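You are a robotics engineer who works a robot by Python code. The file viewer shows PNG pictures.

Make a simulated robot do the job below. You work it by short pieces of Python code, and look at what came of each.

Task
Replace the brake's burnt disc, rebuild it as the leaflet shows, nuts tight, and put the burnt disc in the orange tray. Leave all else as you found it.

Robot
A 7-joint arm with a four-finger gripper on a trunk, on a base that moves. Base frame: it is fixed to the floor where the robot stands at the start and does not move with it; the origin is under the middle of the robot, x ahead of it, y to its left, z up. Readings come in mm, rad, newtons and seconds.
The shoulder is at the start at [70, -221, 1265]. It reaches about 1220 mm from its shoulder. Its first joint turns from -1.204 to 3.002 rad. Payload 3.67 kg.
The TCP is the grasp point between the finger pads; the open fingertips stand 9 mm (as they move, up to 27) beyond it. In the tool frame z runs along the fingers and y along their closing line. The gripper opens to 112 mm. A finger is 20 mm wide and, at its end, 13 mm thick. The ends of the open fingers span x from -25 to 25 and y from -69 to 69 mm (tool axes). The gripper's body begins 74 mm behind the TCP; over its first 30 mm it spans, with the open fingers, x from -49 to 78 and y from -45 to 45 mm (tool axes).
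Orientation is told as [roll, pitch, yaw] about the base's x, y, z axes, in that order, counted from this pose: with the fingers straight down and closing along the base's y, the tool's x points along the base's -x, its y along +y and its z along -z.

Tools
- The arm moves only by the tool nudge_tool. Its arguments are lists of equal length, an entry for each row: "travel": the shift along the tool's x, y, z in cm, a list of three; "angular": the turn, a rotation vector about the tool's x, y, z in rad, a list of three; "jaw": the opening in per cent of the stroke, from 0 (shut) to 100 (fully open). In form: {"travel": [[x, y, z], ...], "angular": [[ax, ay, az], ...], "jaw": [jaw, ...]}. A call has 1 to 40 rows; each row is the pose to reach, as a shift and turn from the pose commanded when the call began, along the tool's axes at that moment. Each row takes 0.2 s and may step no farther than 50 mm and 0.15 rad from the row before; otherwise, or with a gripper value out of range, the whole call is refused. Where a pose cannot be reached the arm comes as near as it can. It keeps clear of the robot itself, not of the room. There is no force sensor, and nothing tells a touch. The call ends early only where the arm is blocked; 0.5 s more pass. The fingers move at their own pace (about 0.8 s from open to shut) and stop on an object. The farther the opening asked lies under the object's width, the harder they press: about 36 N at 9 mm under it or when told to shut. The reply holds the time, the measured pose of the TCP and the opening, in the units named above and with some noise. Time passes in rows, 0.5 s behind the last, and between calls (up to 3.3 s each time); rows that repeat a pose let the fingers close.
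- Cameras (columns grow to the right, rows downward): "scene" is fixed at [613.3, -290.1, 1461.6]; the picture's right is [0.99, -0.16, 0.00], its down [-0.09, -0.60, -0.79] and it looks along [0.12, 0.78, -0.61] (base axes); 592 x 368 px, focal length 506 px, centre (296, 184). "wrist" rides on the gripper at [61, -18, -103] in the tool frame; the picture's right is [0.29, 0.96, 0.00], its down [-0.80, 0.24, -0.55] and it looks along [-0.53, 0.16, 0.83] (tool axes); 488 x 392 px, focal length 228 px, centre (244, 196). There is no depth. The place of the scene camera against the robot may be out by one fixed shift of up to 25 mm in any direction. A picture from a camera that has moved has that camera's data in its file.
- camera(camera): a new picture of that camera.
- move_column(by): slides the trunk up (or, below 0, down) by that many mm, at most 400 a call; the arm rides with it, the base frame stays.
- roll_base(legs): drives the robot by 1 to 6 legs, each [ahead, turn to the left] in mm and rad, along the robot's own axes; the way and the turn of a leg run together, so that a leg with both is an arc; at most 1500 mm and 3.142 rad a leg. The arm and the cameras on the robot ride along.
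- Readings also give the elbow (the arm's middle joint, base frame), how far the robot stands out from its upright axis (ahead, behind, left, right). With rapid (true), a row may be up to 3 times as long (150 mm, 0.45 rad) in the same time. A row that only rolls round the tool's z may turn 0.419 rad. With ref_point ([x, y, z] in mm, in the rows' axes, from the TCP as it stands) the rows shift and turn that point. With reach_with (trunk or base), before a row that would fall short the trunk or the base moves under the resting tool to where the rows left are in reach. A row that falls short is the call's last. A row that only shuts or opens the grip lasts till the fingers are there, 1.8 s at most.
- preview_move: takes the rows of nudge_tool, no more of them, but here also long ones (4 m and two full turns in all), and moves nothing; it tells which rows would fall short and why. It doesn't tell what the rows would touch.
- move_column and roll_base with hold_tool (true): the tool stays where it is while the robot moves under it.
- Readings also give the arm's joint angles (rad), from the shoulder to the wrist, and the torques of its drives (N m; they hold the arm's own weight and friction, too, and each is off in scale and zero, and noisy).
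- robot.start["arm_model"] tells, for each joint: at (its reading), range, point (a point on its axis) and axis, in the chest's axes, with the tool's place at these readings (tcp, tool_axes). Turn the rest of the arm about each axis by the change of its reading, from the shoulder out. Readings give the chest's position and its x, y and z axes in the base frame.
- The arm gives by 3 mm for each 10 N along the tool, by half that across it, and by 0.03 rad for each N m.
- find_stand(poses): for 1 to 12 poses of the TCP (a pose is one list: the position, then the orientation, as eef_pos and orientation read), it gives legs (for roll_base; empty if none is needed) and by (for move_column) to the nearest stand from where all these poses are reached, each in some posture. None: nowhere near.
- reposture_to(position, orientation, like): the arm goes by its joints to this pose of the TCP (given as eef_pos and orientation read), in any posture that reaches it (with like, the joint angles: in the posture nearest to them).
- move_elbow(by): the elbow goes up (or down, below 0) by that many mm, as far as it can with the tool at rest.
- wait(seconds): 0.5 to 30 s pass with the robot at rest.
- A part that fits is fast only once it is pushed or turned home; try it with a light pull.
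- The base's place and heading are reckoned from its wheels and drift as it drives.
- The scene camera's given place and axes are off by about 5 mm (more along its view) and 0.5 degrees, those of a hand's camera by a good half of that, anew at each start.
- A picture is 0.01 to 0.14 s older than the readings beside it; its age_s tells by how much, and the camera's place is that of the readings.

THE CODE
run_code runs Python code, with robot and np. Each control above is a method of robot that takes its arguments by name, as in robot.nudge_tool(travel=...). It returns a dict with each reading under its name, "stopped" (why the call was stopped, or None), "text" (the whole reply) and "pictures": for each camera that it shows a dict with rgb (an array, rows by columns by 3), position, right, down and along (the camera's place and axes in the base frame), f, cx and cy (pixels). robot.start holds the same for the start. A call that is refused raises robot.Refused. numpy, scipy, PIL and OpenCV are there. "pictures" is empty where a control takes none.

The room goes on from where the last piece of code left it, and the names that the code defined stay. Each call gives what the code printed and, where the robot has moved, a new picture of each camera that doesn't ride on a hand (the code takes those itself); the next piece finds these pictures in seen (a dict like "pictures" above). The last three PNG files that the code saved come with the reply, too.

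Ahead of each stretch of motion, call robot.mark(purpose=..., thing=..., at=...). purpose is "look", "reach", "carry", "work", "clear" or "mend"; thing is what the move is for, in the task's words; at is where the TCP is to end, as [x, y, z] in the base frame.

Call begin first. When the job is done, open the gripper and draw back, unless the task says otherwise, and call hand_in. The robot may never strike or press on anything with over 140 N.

Request:
begin()

```text
The code runs in /workdir/runs/start0.
clock: 0.0
eef_pos: [433.8, 452.1, 1049.0]
orientation: [0.001, 0.0, 0.0]
opening: 112.0
joint angles: [2.058, -0.41, 1.244, 1.552, -1.058, -1.101, 1.761]
joint torques: [36.54, 19.31, 12.86, -5.99, -0.19, -0.25, -0.08]
elbow: [485.1, 18.9, 1472.6]
trunk travel left (down, up): [-713.0, 127.0]
robot x, y, heading: [-0.2, -0.8, 0.003]
stands out: [573.0, 280.0, 530.0, 310.0]
chest position: [-0.0, 0.3, 1265.1]
chest axes: [[1.0, 0.0, -0.0002], [0.0, 1.0, -0.0001], [0.0002, 0.0001, 1.0]]
at 0 s; pictures: scene
```

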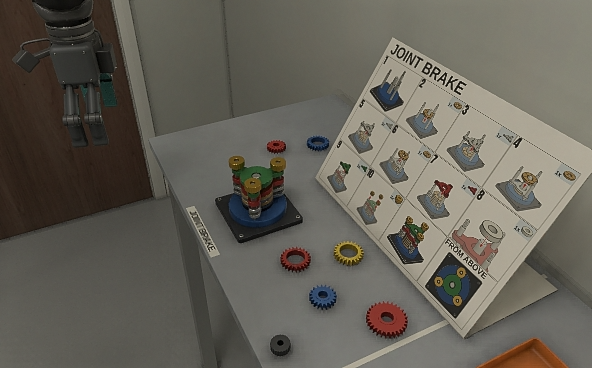

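```python
from PIL import Image
import json
print({k:(v if k!='pictures' else None) for k,v in robot.start.items()})
def save(p,name,scale=1,crop=None):
    im=Image.fromarray(np.asarray(p['rgb']).astype(np.uint8))
    if crop: im=im.crop(crop)
    if scale!=1: im=im.resize((int(im.width*scale),int(im.height*scale)),Image.LANCZOS)
    im.save(name)
r=robot.camera(camera='scene'); ps=r['pictures']['scene']
r2=robot.camera(camera='wrist'); pw=r2['pictures']['wrist']
print({k:v for k,v in ps.items() if k!='rgb'})
print({k:v for k,v in pw.items() if k!='rgb'})
save(ps,'s.png',3); save(pw,'w.png',2)
save(ps,'s2.png',5,(310,30,592,340))
```

```text
{'stopped': None, 'text': 'clock: 0.0\neef_pos: [433.8, 452.1, 1049.0]\norientation: [0.001, 0.0, 0.0]\nopening: 112.0\njoint angles: [2.058, -0.41, 1.244, 1.552, -1.058, -1.101, 1.761]\njoint torques: [36.54, 19.31, 12.86, -5.99, -0.19, -0.25, -0.08]\nelbow: [485.1, 18.9, 1472.6]\ntrunk travel left (down, up): [-713.0, 127.0]\nrobot x, y, heading: [-0.2, -0.8, 0.003]\nstands out: [573.0, 280.0, 530.0, 310.0]\nchest position: [-0.0, 0.3, 1265.1]\nchest axes: [[1.0, 0.0, -0.0002], [0.0, 1.0, -0.0001], [0.0002, 0.0001, 1.0]]', 'clock': 0.0, 'eef_pos': [433.8, 452.1, 1049.0], 'orientation': [0.001, 0.0, 0.0], 'opening': 112.0, 'joint angles': [2.058, -0.41, 1.244, 1.552, -1.058, -1.101, 1.761], 'joint torques': [36.54, 19.31, 12.86, -5.99, -0.19, -0.25, -0.08], 'elbow': [485.1, 18.9, 1472.6], 'trunk travel left (down, up)': [-713.0, 127.0], 'robot x, y, heading': [-0.2, -0.8, 0.003], 'stands out': [573.0, 280.0, 530.0, 310.0], 'chest position': [-0.0, 0.3, 1265.1], 'chest axes': [[1.0, 0.0, -0.0002], [0.0, 1.0, -0.0001], [0.0002, 0.0001, 1.0]], 'pictures': None, 'arm_model': {'at': [2.05774, -0.40998, 1.24477, 1.5523, -1.05819, -1.10165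, 1.76139], 'range': [[-1.15192, 2.96706], [-0.40143, 2.56563], [-2.56563, 2.56563], [0.03491, 2.51327], [-2.86234, 2.86234], [-2.00713, 2.00713], [-3.00197, 3.00197]], 'point': [[69.8, -136.3, 0.1], [69.8, -221.6, 0.1], [196.2, -159.4, 67.1], [484.5, 17.4, 206.5], [488.3, 166.0, 153.1], [433.3, 451.9, 5.7], [433.3, 451.9, -49.3]], 'axis': [[0.0, -1.0, -0.0001], [0.4681, 0.0001, -0.8837], [0.8104, 0.3986, 0.4294], [-0.5563, 0.2937, 0.7774], [-0.1687, 0.876, -0.4518], [0.9819, 0.1893, 0.0003], [0.0002, 0.0004, -1.0]], 'slides': [False, False, False, False, False, False, False], 'tcp': [433.3, 452.0, -215.8], 'tool_axes': [[-1.0, 0.0002, -0.0002], [0.0002, 1.0, 0.0004], [0.0002, 0.0004, -1.0]]}}
{'position': array([ 613.3, -290.1, 1461.6]), 'right': array([ 0.9879, -0.1551,  0.    ]), 'down': array([-0.0945, -0.6018, -0.793 ]), 'along': array([ 0.123 ,  0.7834, -0.6092]), 'f': 505.5, 'cx': 296.0, 'cy': 184.0, 'age_s': 0.125}
{'position': array([ 372.5,  434.5, 1150.8]), 'right': array([-2.879e-01,  9.577e-01,  2.000e-04]), 'down': array([0.7972, 0.2394, 0.5541]), 'along': array([ 0.5306,  0.1597, -0.8324]), 'f': 227.5, 'cx': 244.0, 'cy': 196.0, 'age_s': 0.045}
at 0 s; pictures: s.png, w.png, s2.png
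```

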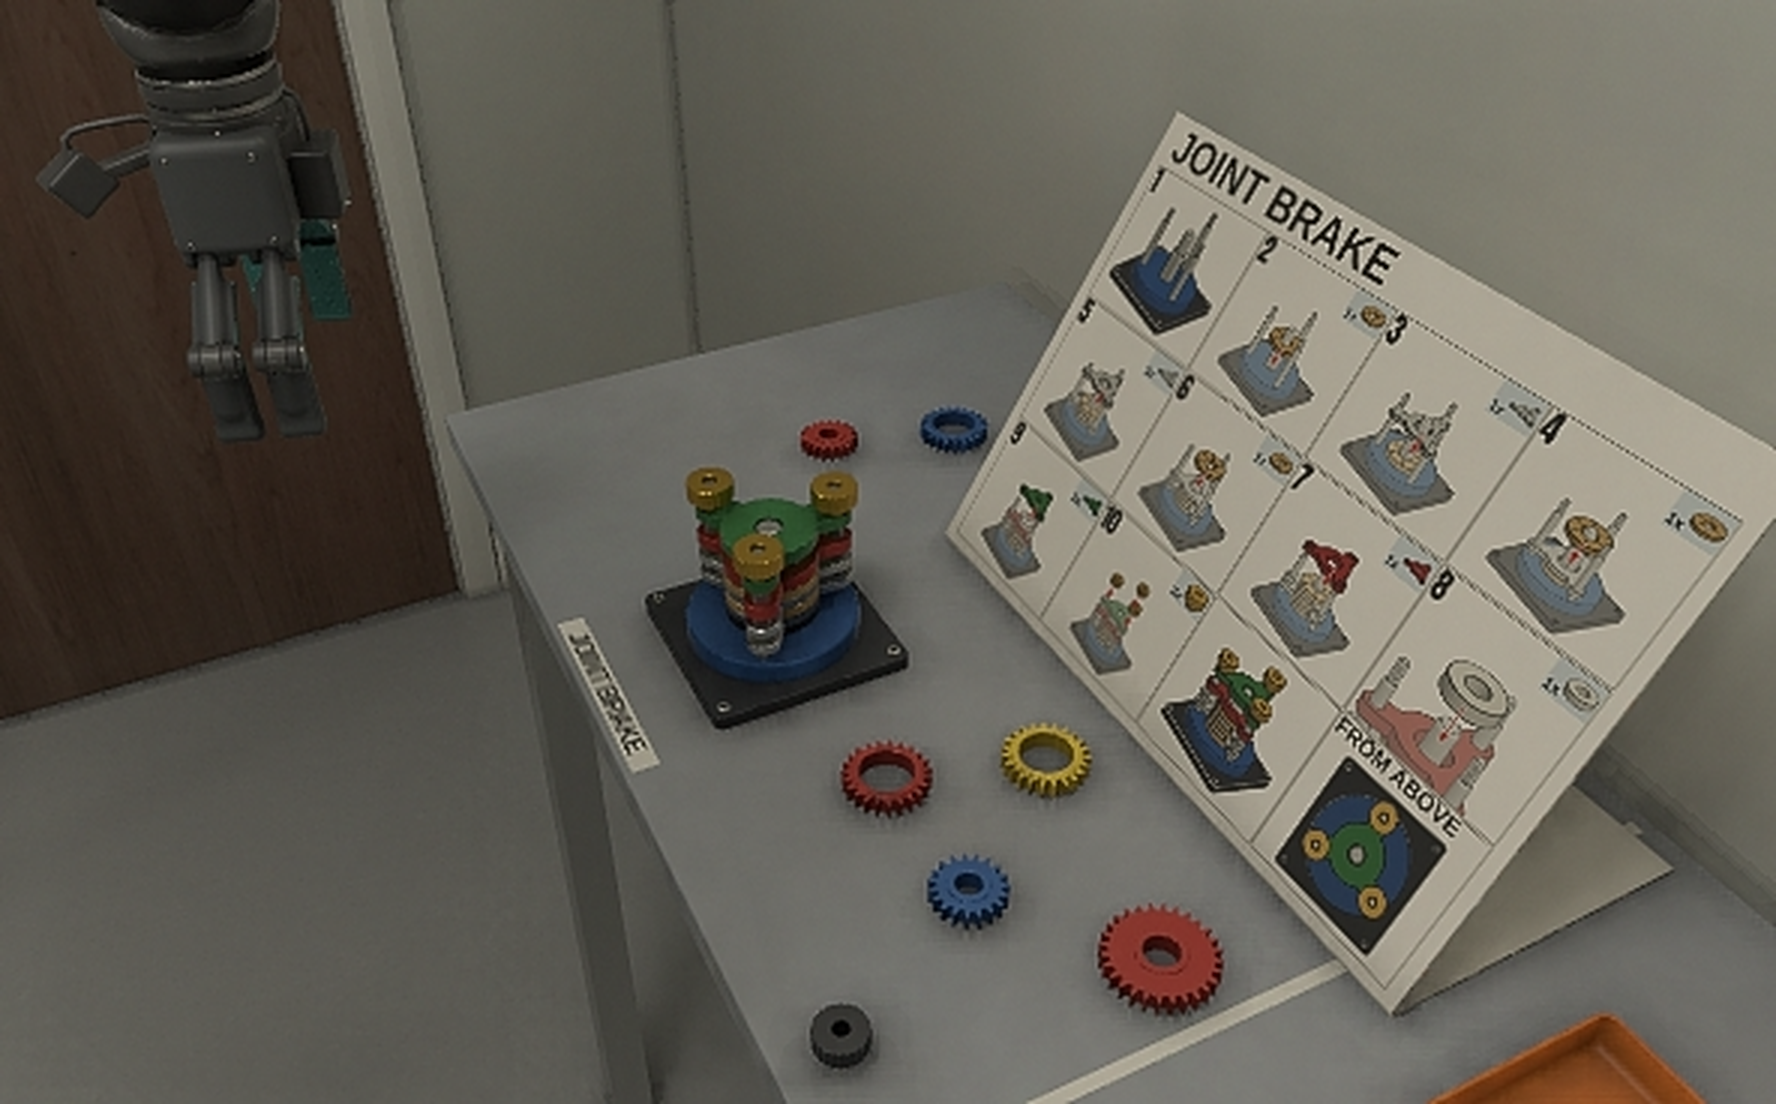

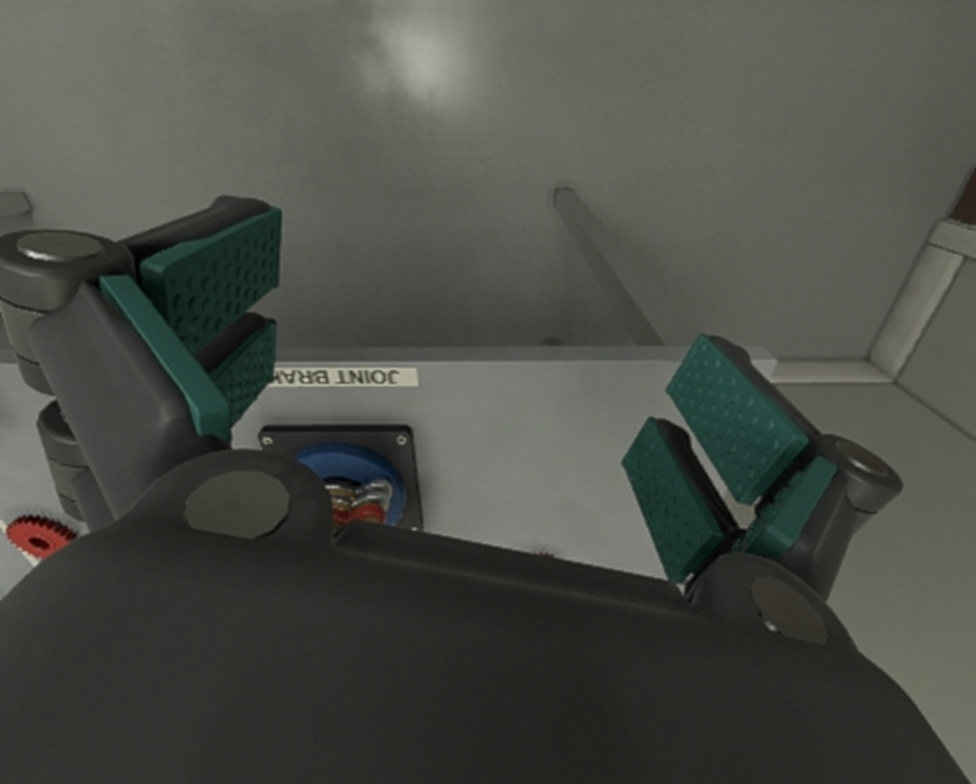

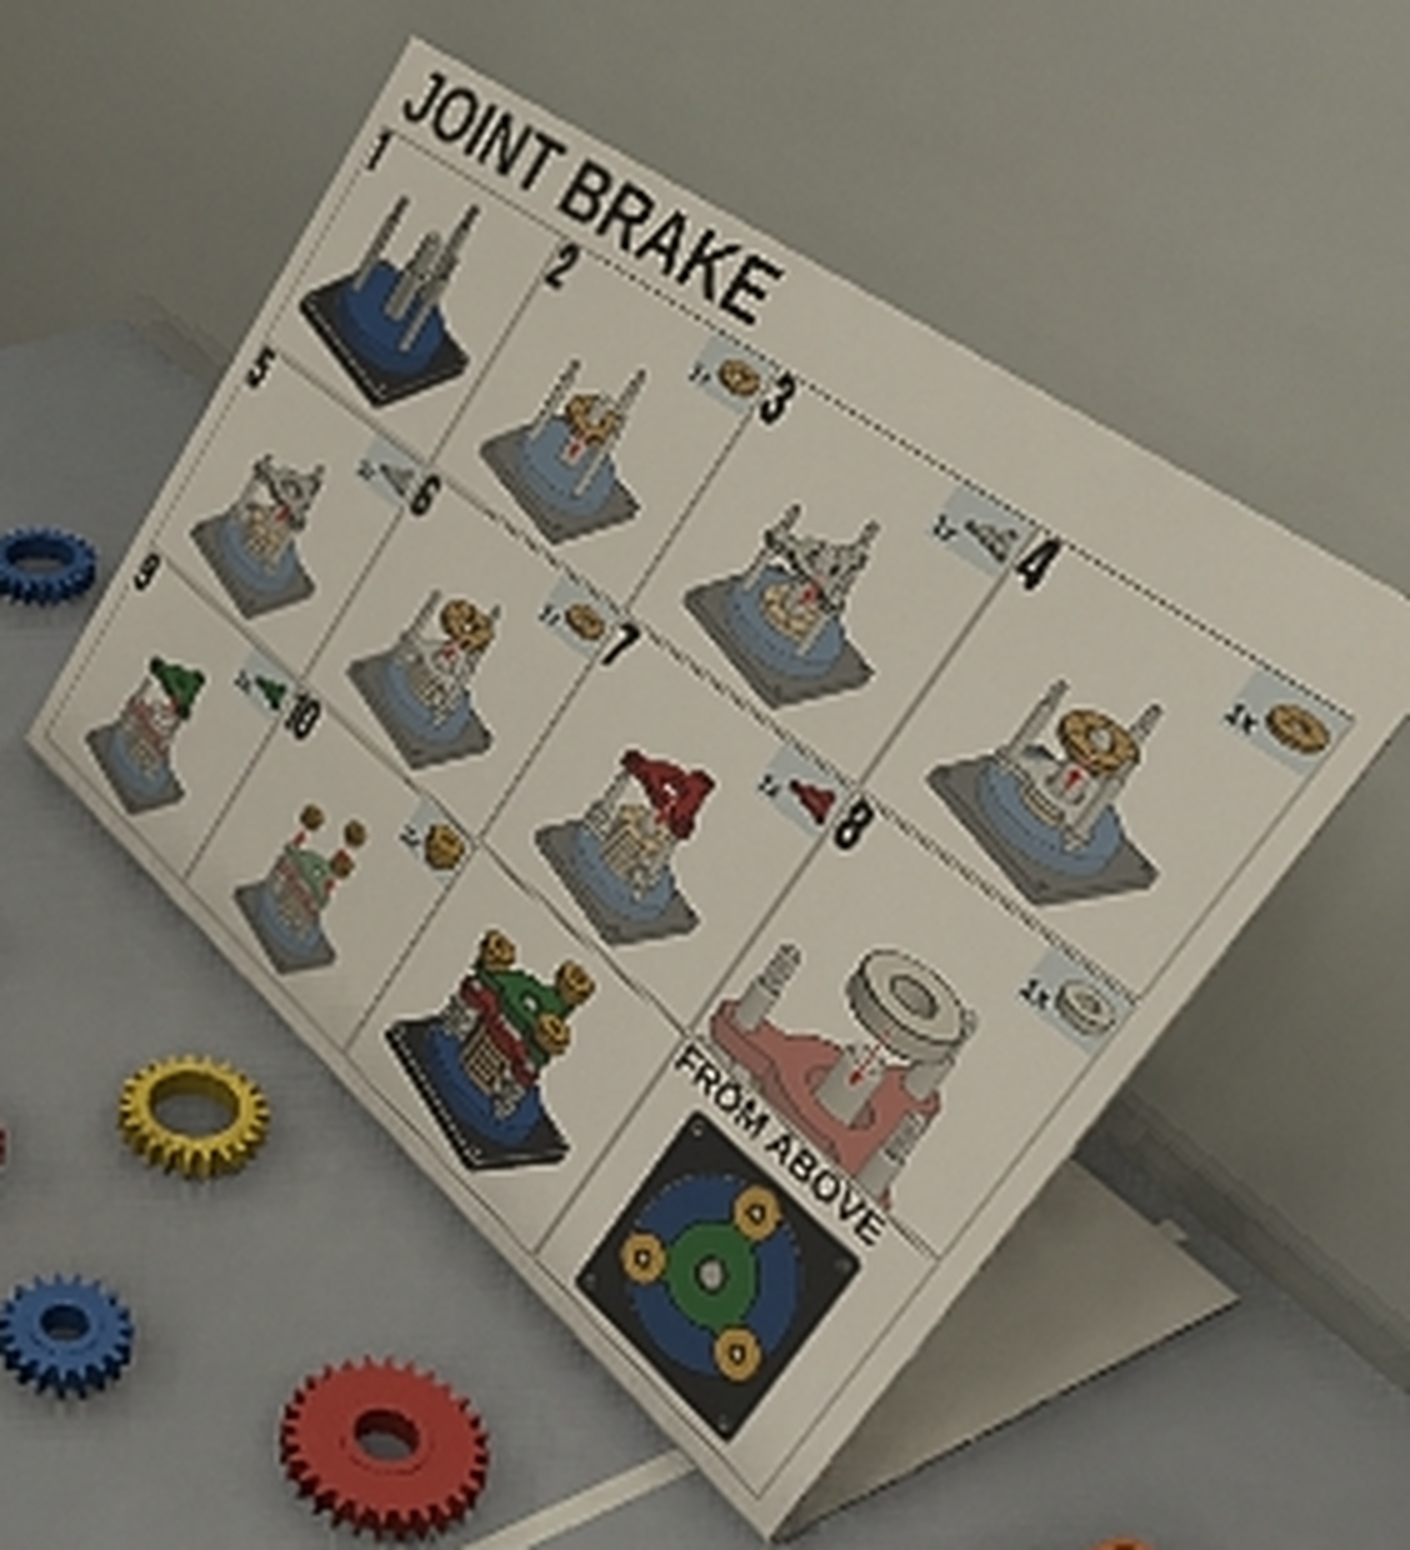

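```python
import cv2
def grab(cam,n=6):
    ps=[robot.camera(camera=cam)['pictures'][cam] for _ in range(n)]
    p=dict(ps[-1]); p['rgb']=np.mean([np.asarray(q['rgb']).astype(float) for q in ps],0)
    for k in ['position','right','down','along']:
        p[k]=np.mean([np.asarray(q[k],float) for q in ps],0)
    return p
def save(p,name,scale=1,crop=None,gain=1.0,gamma=1.0,grid=0):
    a=np.clip(np.asarray(p['rgb']).astype(float)*gain,0,255)
    a=255*(a/255)**gamma
    if crop is None: crop=(0,0,a.shape[1],a.shape[0])
    crop=[int(round(c)) for c in crop]
    crop=[max(0,crop[0]),max(0,crop[1]),min(a.shape[1],crop[2]),min(a.shape[0],crop[3])]
    a=a[crop[1]:crop[3],crop[0]:crop[2]]
    a=cv2.resize(a.astype(np.float32),None,fx=scale,fy=scale,interpolation=cv2.INTER_CUBIC)
    a=np.clip(a,0,255).astype(np.uint8).copy()
    if grid:
        for u in range((crop[0]//grid+1)*grid,crop[2],grid):
            x=int((u-crop[0]+0.5)*scale); cv2.line(a,(x,0),(x,8),(255,255,0),1); cv2.putText(a,str(u),(x-12,20),0,0.4,(255,255,0),1)
        for v in range((crop[1]//grid+1)*grid,crop[3],grid):
            y=int((v-crop[1]+0.5)*scale); cv2.line(a,(0,y),(8,y),(255,255,0),1); cv2.putText(a,str(v),(10,y+4),0,0.4,(255,255,0),1)
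    Image.fromarray(a).save(name)
    return a
S0=grab('scene',12); W0=grab('wrist',12)
save(S0,'a.png',12,(205,145,315,250),gain=1.5,grid=10)
save(W0,'b.png',10,(120,170,230,280),gain=1.5,grid=10)
# rectify leaflet
src=np.float32([[392.5,37],[620,164],[464,338],[315,178]])
H=cv2.getPerspectiveTransform(src,np.float32([[0,0],[1600,0],[1600,1150],[0,1150]]))
Image.fromarray(np.clip(cv2.warpPerspective((S0['rgb']*1.3).astype(np.float32),H,(1600,1150),flags=cv2.INTER_CUBIC),0,255).astype(np.uint8)).save('c.png')
```

```text
at 0 s; pictures: a.png, b.png, c.png
```

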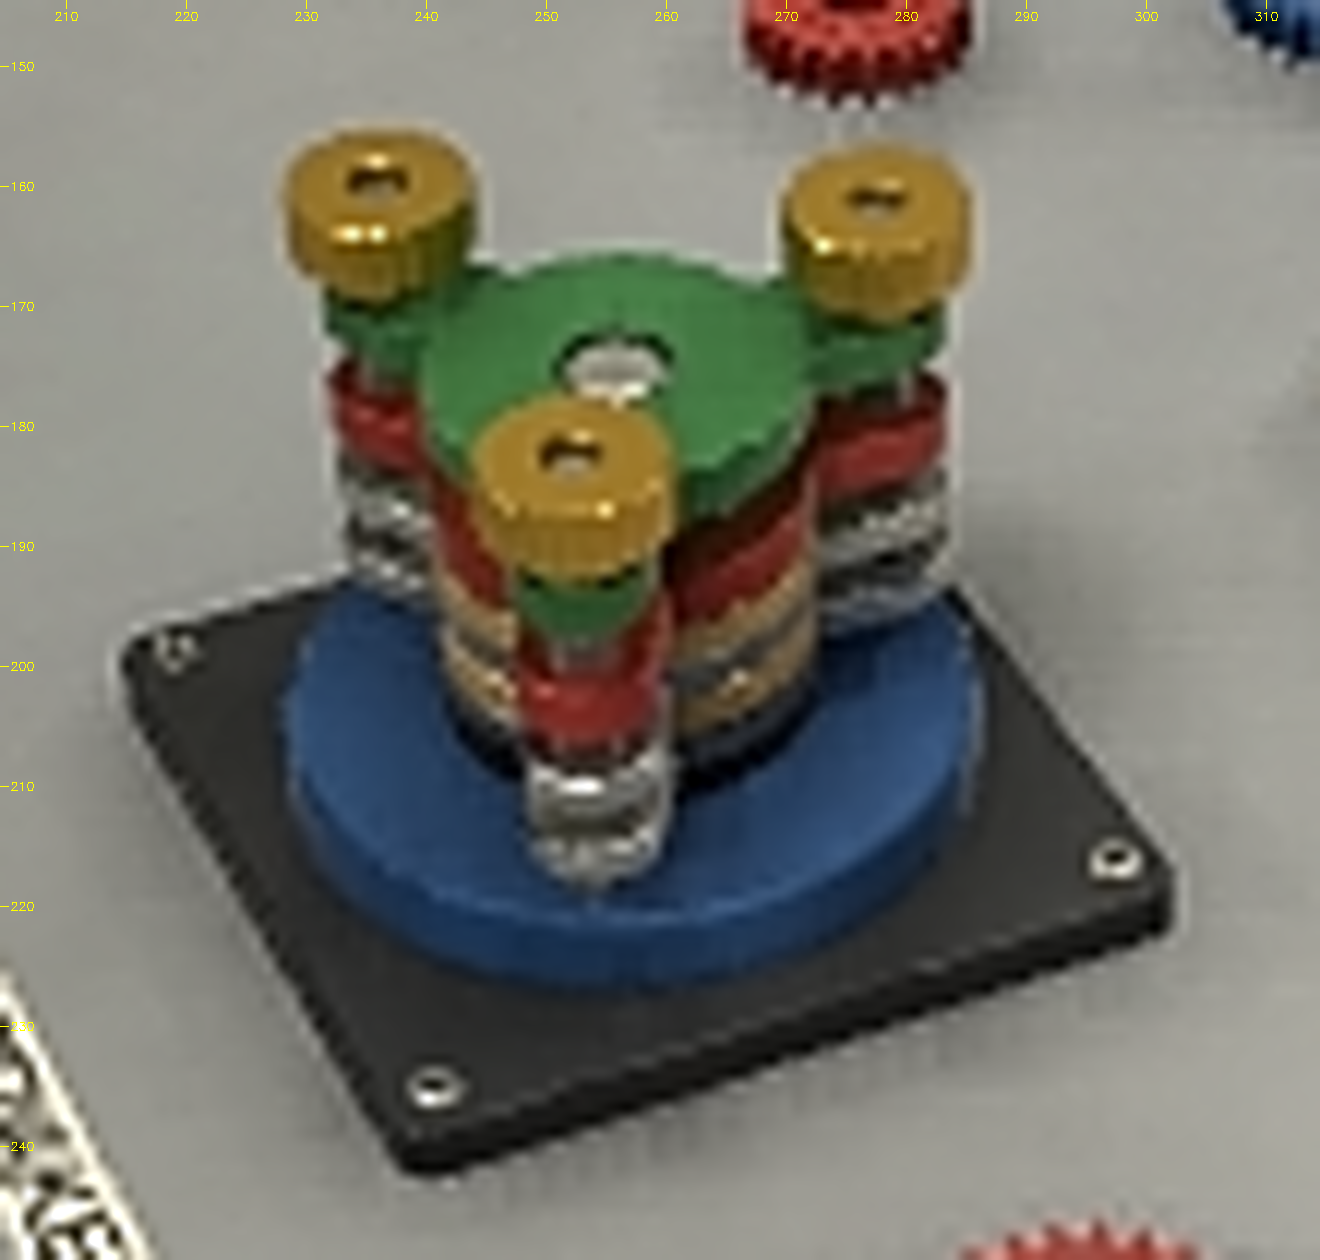

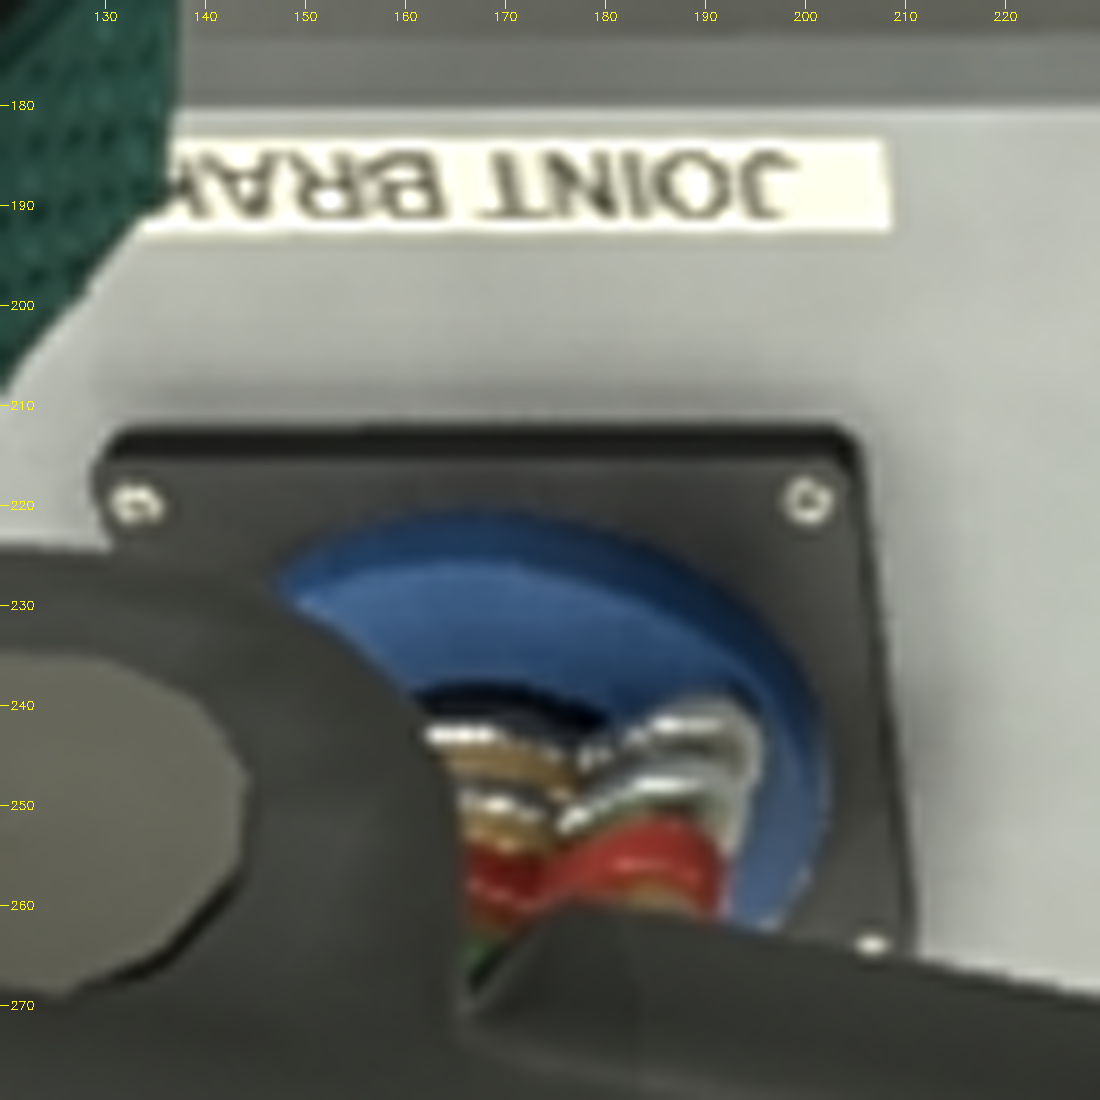

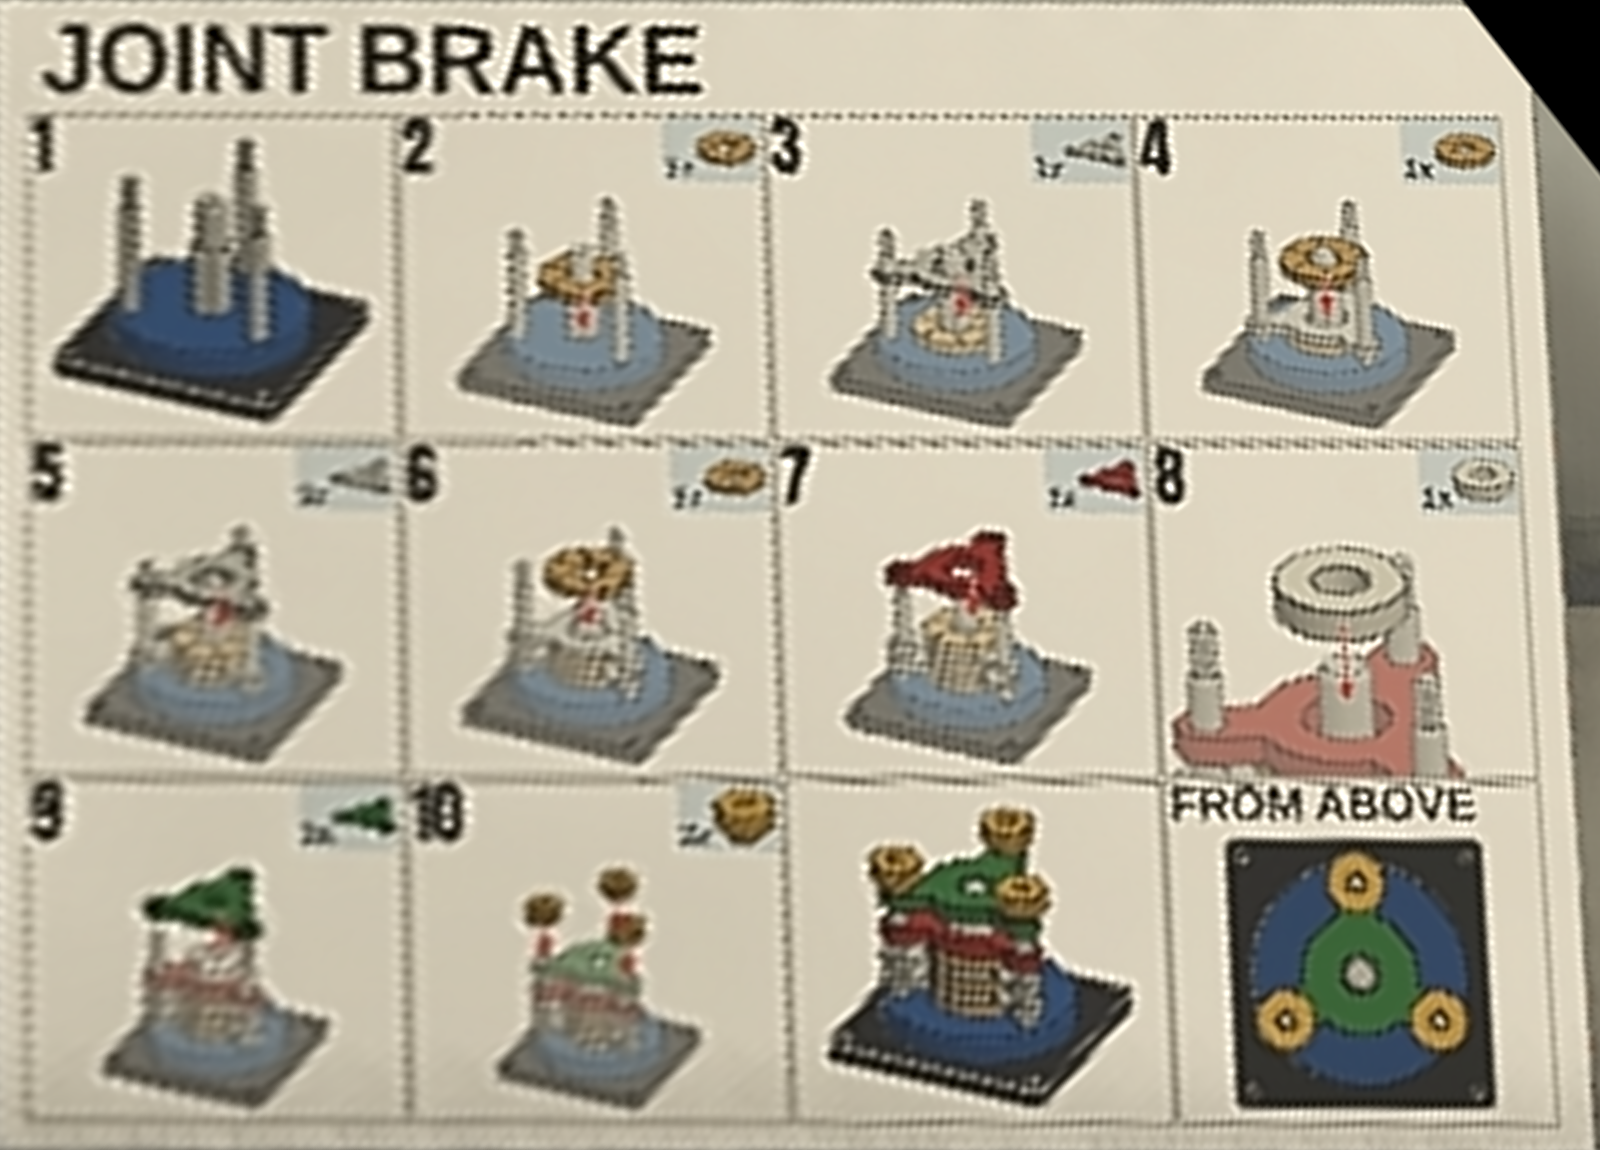

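```python
def ray(p,uv):
    d=np.array(p['along'])+np.array(p['right'])*(uv[0]-p['cx'])/p['f']+np.array(p['down'])*(uv[1]-p['cy'])/p['f']
    return np.array(p['position'],float),d/np.linalg.norm(d)
def onz(p,uv,z):
    o,d=ray(p,uv); return o+d*(z-o[2])/d[2]
def proj(p,X):
    d=np.asarray(X,float)-p['position']; z=d@p['along']
    return np.stack([p['cx']+p['f']*(d@p['right'])/z,p['cy']+p['f']*(d@p['down'])/z],-1)
def tri(*pairs):
    A=np.zeros((3,3));b=np.zeros(3)
    for p,uv in pairs:
        o,d=ray(p,uv);M=np.eye(3)-np.outer(d,d);A+=M;b+=M@o
    X=np.linalg.solve(A,b)
    return X,[np.round(proj(p,X)-uv,1) for p,uv in pairs]
np.set_printoptions(precision=2,suppress=True,linewidth=150)
print(tri((S0,(219.3,199.1)),(W0,(200.7,220.1))))
print(tri((S0,(241.2,235.5)),(W0,(133.7,220.3))))
print(tri((S0,(195.5,206.5)),(W0,(209,193))))
print(tri((S0,(186.5,209)),(W0,(208.7,184))))
print(tri((S0,(149.5,138.7)),(W0,(388,181))))
for z in (790,800,810):
  print(z)
  for n,uv in dict(s1=(219.3,199.1),s2=(241.2,235.5),s3=(297.8,216.5),corner=(149.5,138.7),edge=(261,367),far=(335,94),g1=(276.5,146.5),g2=(318,142),g3=(296,258),g4=(348.5,251),g5=(323,296),g6=(387,318),knob=(280.5,345),l1=(315,178),l2=(464,338),l3=(557,290),tape1=(345,367),tape2=(445,323),tray=(535,338)).items():
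    print(n,onz(S0,uv,z))
```

```text
(array([590.88, 432.01, 889.12]), [array([ 2.3, -3.2]), array([-1.3, -4.6])])
(array([623.89, 336.08, 884.11]), [array([ 2.9, -3.5]), array([-1.3, -4.8])])
(array([548.26, 433.59, 876.47]), [array([ 3. , -3.4]), array([-1.5, -5.6])])
(array([533.06, 429.78, 876.31]), [array([ 3.5, -3.6]), array([-1.6, -6.3])])
(array([453.55, 647.18, 896.28]), [array([ 1.8, -2.7]), array([-2. , -5.1])])
790
s1 [581.76 547.12 790.  ]
s2 [619.41 429.11 790.  ]
s3 [735.82 466.92 790.  ]
corner [420.06 811.   790.  ]
edge [628.58 141.72 790.  ]
far [923.32 970.66 790.  ]
g1 [725.44 727.63 790.  ]
g2 [828.19 731.74 790.  ]
g3 [714.39 353.74 790.  ]
g4 [813.64 356.32 790.  ]
g5 [745.78 259.04 790.  ]
g6 [839.34 198.35 790.  ]
knob [662.09 174.76 790.  ]
l1 [793.86 588.57 790.  ]
l2 [946.84 142.89 790.  ]
l3 [1144.4   209.71  790.  ]
tape1 [751.59 122.4  790.  ]
tape2 [928.46 174.44 790.  ]
tray [1056.37  125.69  790.  ]
800
s1 [582.23 534.65 800.  ]
s2 [619.32 418.4  800.  ]
s3 [734.   455.65 800.  ]
corner [422.94 794.6  800.  ]
edge [628.35 135.29 800.  ]
far [918.71 951.89 800.  ]
g1 [723.77 712.48 800.  ]
g2 [825.   716.53 800.  ]
g3 [712.88 344.15 800.  ]
g4 [810.65 346.7  800.  ]
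g5 [743.81 250.86 800.  ]
g6 [835.98 191.08 800.  ]
knob [661.37 167.84 800.  ]
l1 [791.17 575.48 800.  ]
l2 [941.88 136.44 800.  ]
l3 [1136.49  202.27  800.  ]
tape1 [749.53 116.26 800.  ]
tape2 [923.77 167.52 800.  ]
tray [1049.78  119.5   800.  ]
810
s1 [582.7  522.18 810.  ]
s2 [619.23 407.69 810.  ]
s3 [732.18 444.38 810.  ]
corner [425.82 778.21 810.  ]
edge [628.12 128.86 810.  ]
far [914.09 933.12 810.  ]
g1 [722.1  697.33 810.  ]
g2 [821.8  701.31 810.  ]
g3 [711.38 334.56 810.  ]
g4 [807.67 337.07 810.  ]
g5 [741.83 242.69 810.  ]
g6 [832.61 183.8  810.  ]
knob [660.64 160.91 810.  ]
l1 [788.48 562.4  810.  ]
l2 [936.91 130.   810.  ]
l3 [1128.59  194.83  810.  ]
tape1 [747.47 110.12 810.  ]
tape2 [919.08 160.6  810.  ]
tray [1043.18  113.31  810.  ]
at 0 s; pictures: none, as the robot has not moved
```

```python
save(S0,'a.png',8,(0,0,150,160),gain=1.8,grid=10)
save(W0,'b.png',3,gain=1.3,grid=20)
for X in ([408.5,383,1040],[458.5,383,1040],[408.5,396,1040],[458.5,396,1040],[408.5,508,1040],[458.5,508,1040],[372.5,434.5,1150.8]):
    print(X,proj(S0,X))
rs=[robot.camera(camera='wrist') for _ in range(10)]
print(rs[0].keys())
print(rs[0]['text'])
print(np.array([r['pictures']['wrist']['position'] for r in rs]))
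```

```text
[408.5, 383, 1040] [ 91.71 149.77]
[458.5, 383, 1040] [125.99 146.93]
[408.5, 396, 1040] [ 93.09 145.08]
[458.5, 396, 1040] [126.91 142.31]
[408.5, 508, 1040] [103.62 109.31]
[458.5, 508, 1040] [133.92 107.07]
[372.5, 434.5, 1150.8] [52.57 68.05]
dict_keys(['stopped', 'text', 'taken', 'pictures'])
taken
[[ 372.5  434.5 1150.8]
 [ 372.5  434.5 1150.8]
 [ 372.5  434.5 1150.8]
 [ 372.5  434.5 1150.8]
 [ 372.5  434.5 1150.8]
 [ 372.5  434.5 1150.8]
 [ 372.5  434.5 1150.8]
 [ 372.5  434.5 1150.8]
 [ 372.5  434.5 1150.8]
 [ 372.5  434.5 1150.8]]
at 0 s; pictures: a.png, b.png
```

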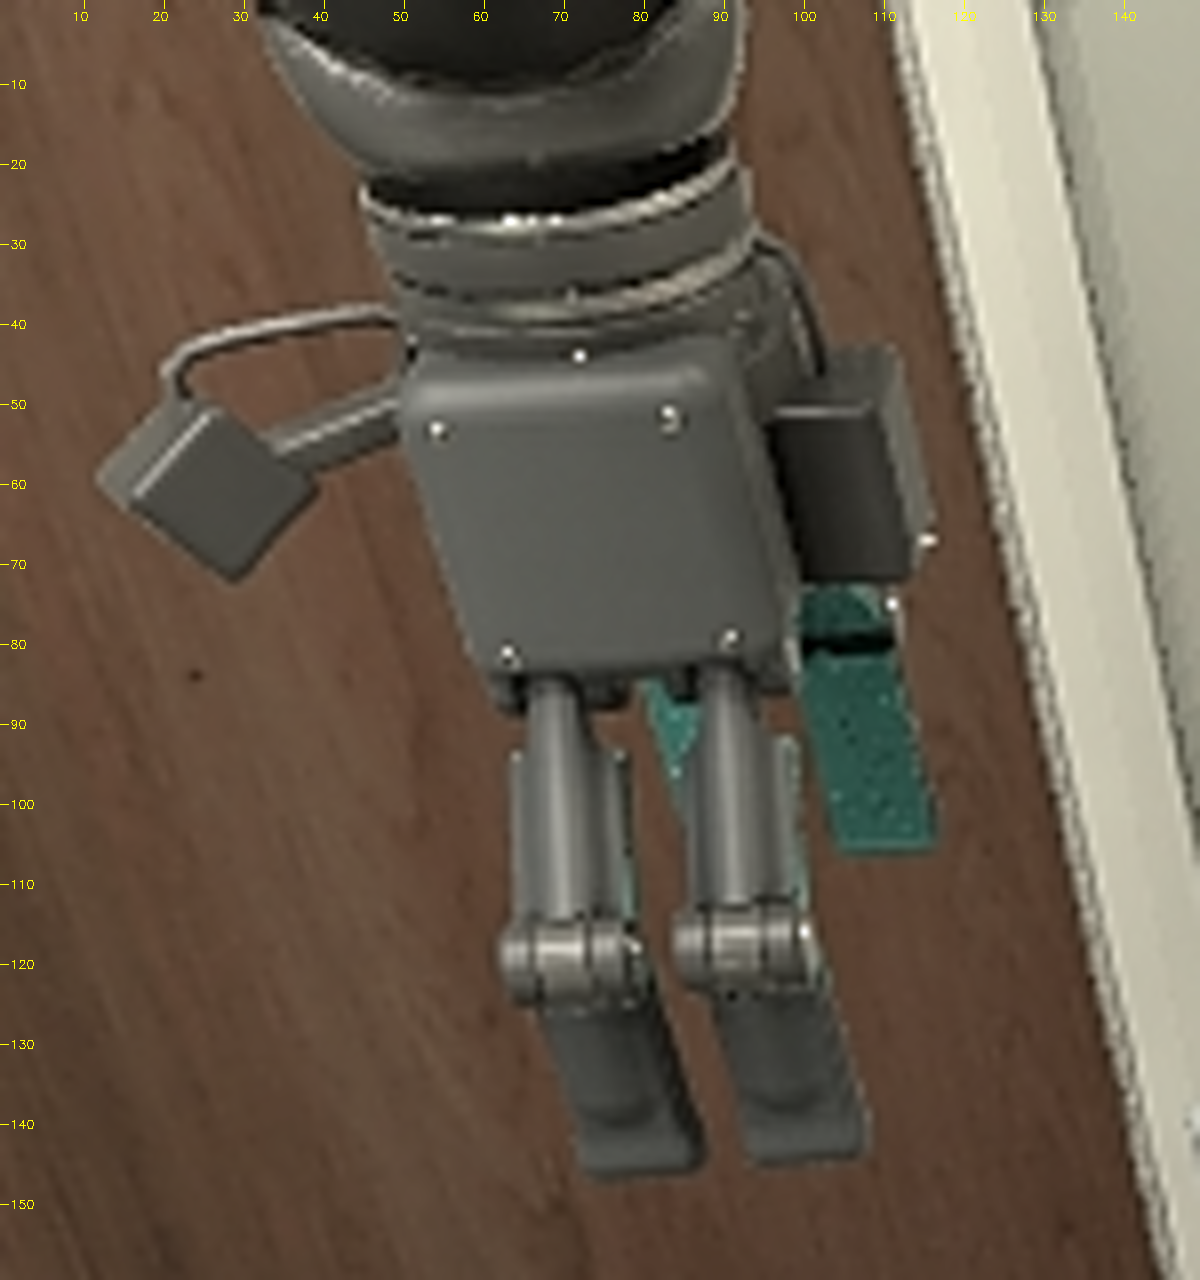

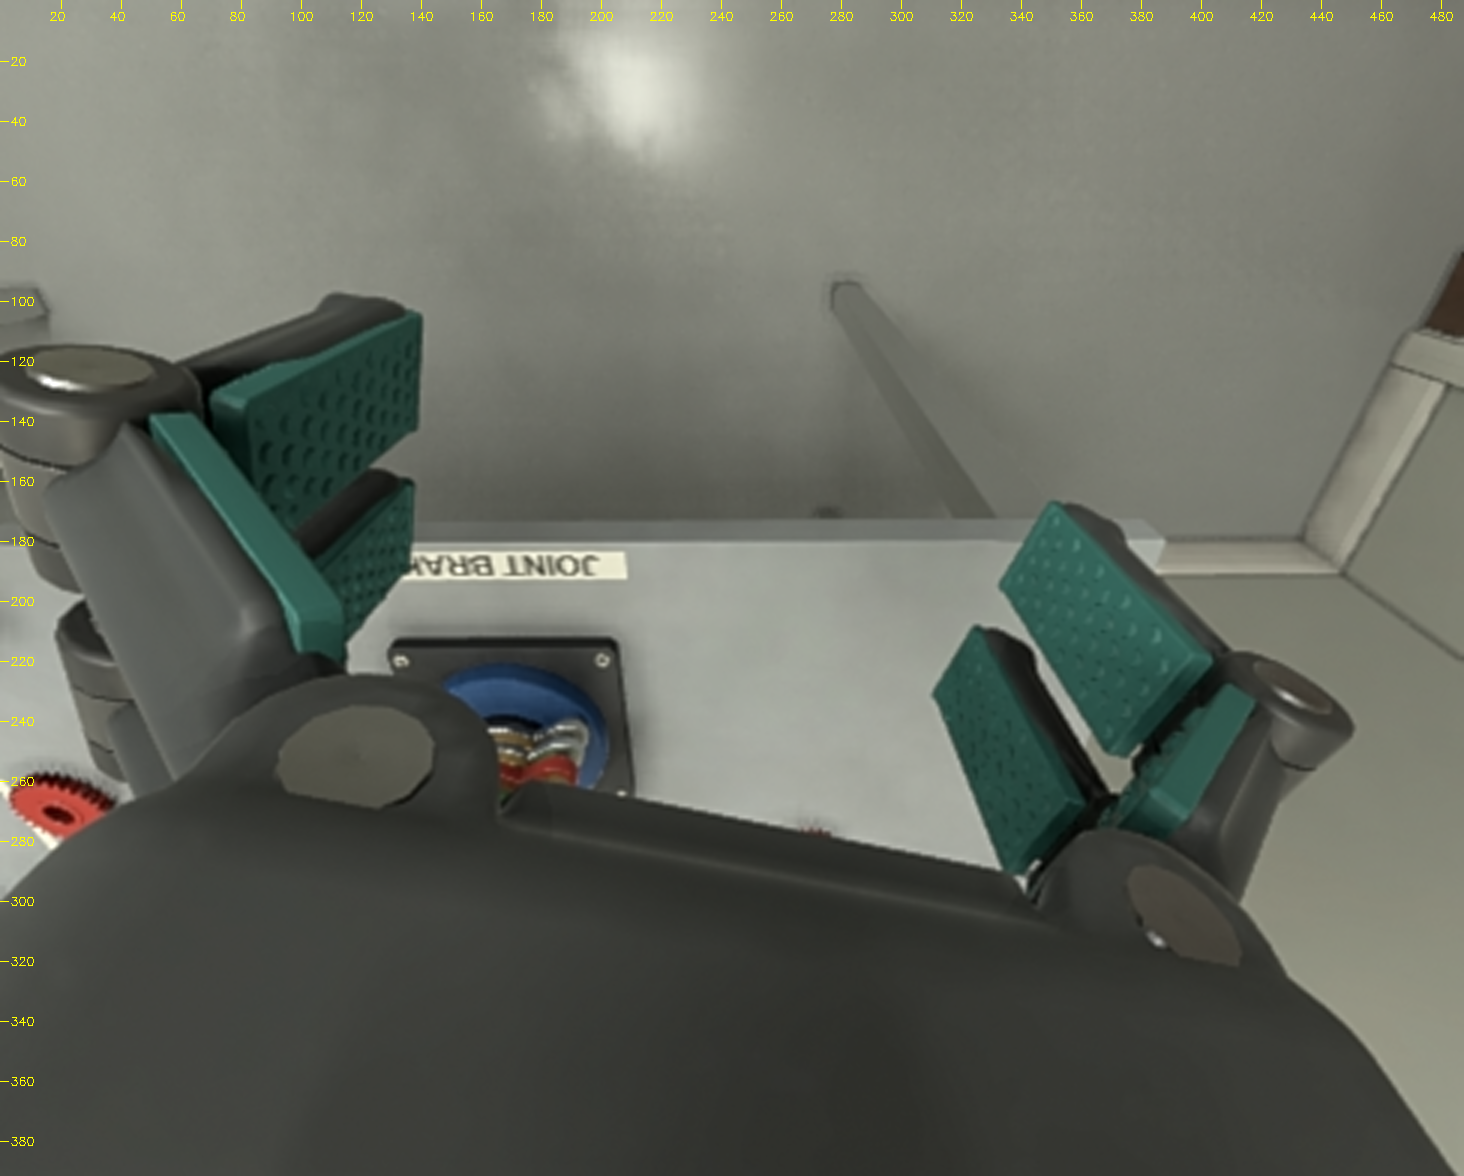

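```python
from scipy.optimize import least_squares
from scipy.spatial.transform import Rotation as Rot
def adj(p,x):
    q=dict(p); R=Rot.from_rotvec(x[3:6]).as_matrix()
    q['position']=p['position']+x[:3]
    for k in ('right','down','along'): q[k]=R@p[k]
    return q
pairs=[((219.3,199.1),(200.7,220.1)),((241.2,235.5),(133.7,220.3)),((195.5,206.5),(209,193)),((186.5,209),(208.7,184)),((149.5,138.7),(388,180)),((387.3,317.3),(19.5,271.5))]
def res(x):
    q=adj(S0,x); r=[]
    for a,b in pairs:
        X,_=tri((q,a),(W0,b)); r+=list(proj(q,X)-a)+list(proj(W0,X)-b)
    r+=list(proj(q,[408.5,385,1040])-[72.3,146.8])+list(proj(q,[458.5,385,1040])-[107.8,145])+list(proj(q,[458.5,508,1040])-[117,106.4])
    r+=list(x[:3]/15)+list(x[3:]/0.008)
    return np.array(r)
sol=least_squares(res,np.zeros(6),x_scale=[1,1,1,.001,.001,.001]);print(sol.x[:3],sol.x[3:]*1000,sol.fun)
SC=adj(S0,sol.x)
for a,b in pairs: print(tri((SC,a),(W0,b)))
```

```text
[21.7 -0.2 -6.2] [ 0.48 -0.71 -5.64] [ 0.01  0.   -0.01 -0.01 -0.03  0.04 -0.    0.05 -0.03  0.04  0.01  0.05  0.15 -0.14 -0.06 -0.25 -0.15  0.24  0.17  0.37 -0.15  0.24  0.    0.23
  0.51  0.82 -0.25 -0.31  0.09 -0.97  1.45 -0.01 -0.41  0.06 -0.09 -0.71]
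(array([612.2 , 435.48, 873.89]), [array([0., 0.]), array([-0., -0.])])
(array([644.19, 334.18, 872.73]), [array([-0.,  0.]), array([-0. ,  0.1])])
(array([567.79, 437.72, 860.34]), [array([-0.,  0.]), array([0., 0.])])
(array([551.91, 433.8 , 860.23]), [array([ 0.1, -0.1]), array([-0.1, -0.2])])
(array([469.85, 683.3 , 862.12]), [array([-0.2,  0.2]), array([0.2, 0.4])])
(array([834.14, 132.91, 873.71]), [array([-0.2,  0.2]), array([0. , 0.2])])
at 0 s; pictures: none, as the robot has not moved
```

```python
s1=onz(SC,(219.3,199.1),873.3);s2=onz(SC,(241.2,235.5),873.3);s3=onz(SC,(297.8,216.5),873.3)
print(s1,s2,s3,np.linalg.norm(s1-s2),np.linalg.norm(s3-s2)); C=(s1+s3)/2;print(C, np.degrees(np.arctan2(*(s3-s2)[1::-1])))
for z in (940,945,950,955,960):
    n=[onz(SC,uv,z) for uv in ((236.5,160.3),(278,161.6),(252.7,183))]
    print(z,n,np.mean(n,0),[np.linalg.norm(a-np.mean(n,0)) for a in n])
for n,uv in dict(corner=(149.5,138.7),edge=(261,367),far=(335,94),g1=(276.5,146.5),g2=(318,142),g3=(296,258),g4=(348.5,251),g5=(323,296),g6=(387,318),knob=(280.5,345),l1=(315,178),l2=(464,338),l3=(557,290),tape1=(345,367),tape2=(445,323),tray=(535,338)).items():
    print(n,onz(SC,uv,861 if n[0]!='g' else 868))
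# top view of table
def topview(p,z,x0,x1,y0,y1,sc=2,name='t.png',gain=1.4,grid=50):
    # picture: up=+x, left=+y
    ys=y1-np.arange(int((y1-y0)*sc))/sc; xs=x1-np.arange(int((x1-x0)*sc))/sc
    Y,X=np.meshgrid(ys,xs); P=np.stack([X,Y,np.full_like(X,z)],-1)
    uv=(proj(p,P)-0.5).astype(np.float32)
    a=cv2.remap((p['rgb']*gain).astype(np.float32),uv[...,0],uv[...,1],cv2.INTER_CUBIC)
    a[((P-p['position'])@p['along'])<=0]=0
    a=np.clip(a,0,255).astype(np.uint8).copy()
    if grid:
        for x in np.arange(np.ceil(x0/grid)*grid,x1,grid):
            v=int((x1-x)*sc); cv2.line(a,(0,v),(10,v),(255,255,0),1); cv2.putText(a,'%d'%x,(12,v+4),0,0.45,(255,255,0),1)
            for y in np.arange(np.ceil(y0/grid)*grid,y1,grid): cv2.circle(a,(int((y1-y)*sc),v),1,(255,255,0),-1)
        for y in np.arange(np.ceil(y0/grid)*grid,y1,grid):
            u=int((y1-y)*sc); cv2.line(a,(u,0),(u,10),(255,255,0),1); cv2.putText(a,'%d'%y,(u-12,24),0,0.45,(255,255,0),1)
    if name: Image.fromarray(a).save(name)
    return a
topview(SC,861,430,1150,0,850,1.6);
```

```text
[612.16 436.18 873.3 ] [644.23 333.63 873.3 ] [745.38 365.95 873.3 ] 107.44666439445342 106.19286741251639
[678.77 401.07 873.3 ] 17.720326822218496
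940 [array([649.64, 458.14, 940.  ]), array([722.17, 442.31, 940.  ]), array([671.92, 386.98, 940.  ])] [681.24 429.14 940.  ] [np.float64(42.89258802388096), np.float64(42.99344914011329), np.float64(43.181074728572035)]
945 [array([649.5 , 450.88, 945.  ]), array([721.33, 435.2 , 945.  ]), array([671.56, 380.41, 945.  ])] [680.8  422.17 945.  ] [np.float64(42.47647689094951), np.float64(42.57635952965736), np.float64(42.762164917942194)]
950 [array([649.36, 443.62, 950.  ]), array([720.48, 428.09, 950.  ]), array([671.2 , 373.84, 950.  ])] [680.35 415.19 950.  ] [np.float64(42.060365758017895), np.float64(42.15926991920143), np.float64(42.34325510731232)]
955 [array([649.21, 436.36, 955.  ]), array([719.64, 420.99, 955.  ]), array([670.85, 367.27, 955.  ])] [679.9  408.21 955.  ] [np.float64(41.64425462508648), np.float64(41.74218030874552), np.float64(41.9243452966825)]
960 [array([649.07, 429.1 , 960.  ]), array([718.79, 413.88, 960.  ]), array([670.49, 360.7 , 960.  ])] [679.45 401.23 960.  ] [np.float64(41.22814349215483), np.float64(41.32509069828971), np.float64(41.50543548605266)]
corner [469.8  686.04 861.  ]
edge [651.11  92.21 861.  ]
far [916.45 825.64 861.  ]
g1 [738.61 600.31 868.  ]
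g2 [828.6 603.5 868. ]
g3 [727.06 272.91 868.  ]
g4 [813.95 274.75 868.  ]
g5 [754.06 189.87 868.  ]
g6 [835.65 136.32 868.  ]
knob [680.95 121.32 861.  ]
l1 [799.75 487.38 861.  ]
l2 [932.98  91.79 861.  ]
l3 [1108.4   150.09  861.  ]
tape1 [759.93  74.54 861.  ]
tape2 [916.86 119.82 861.  ]
tray [1029.94   76.05  861.  ]
at 0 s; pictures: t.png
```

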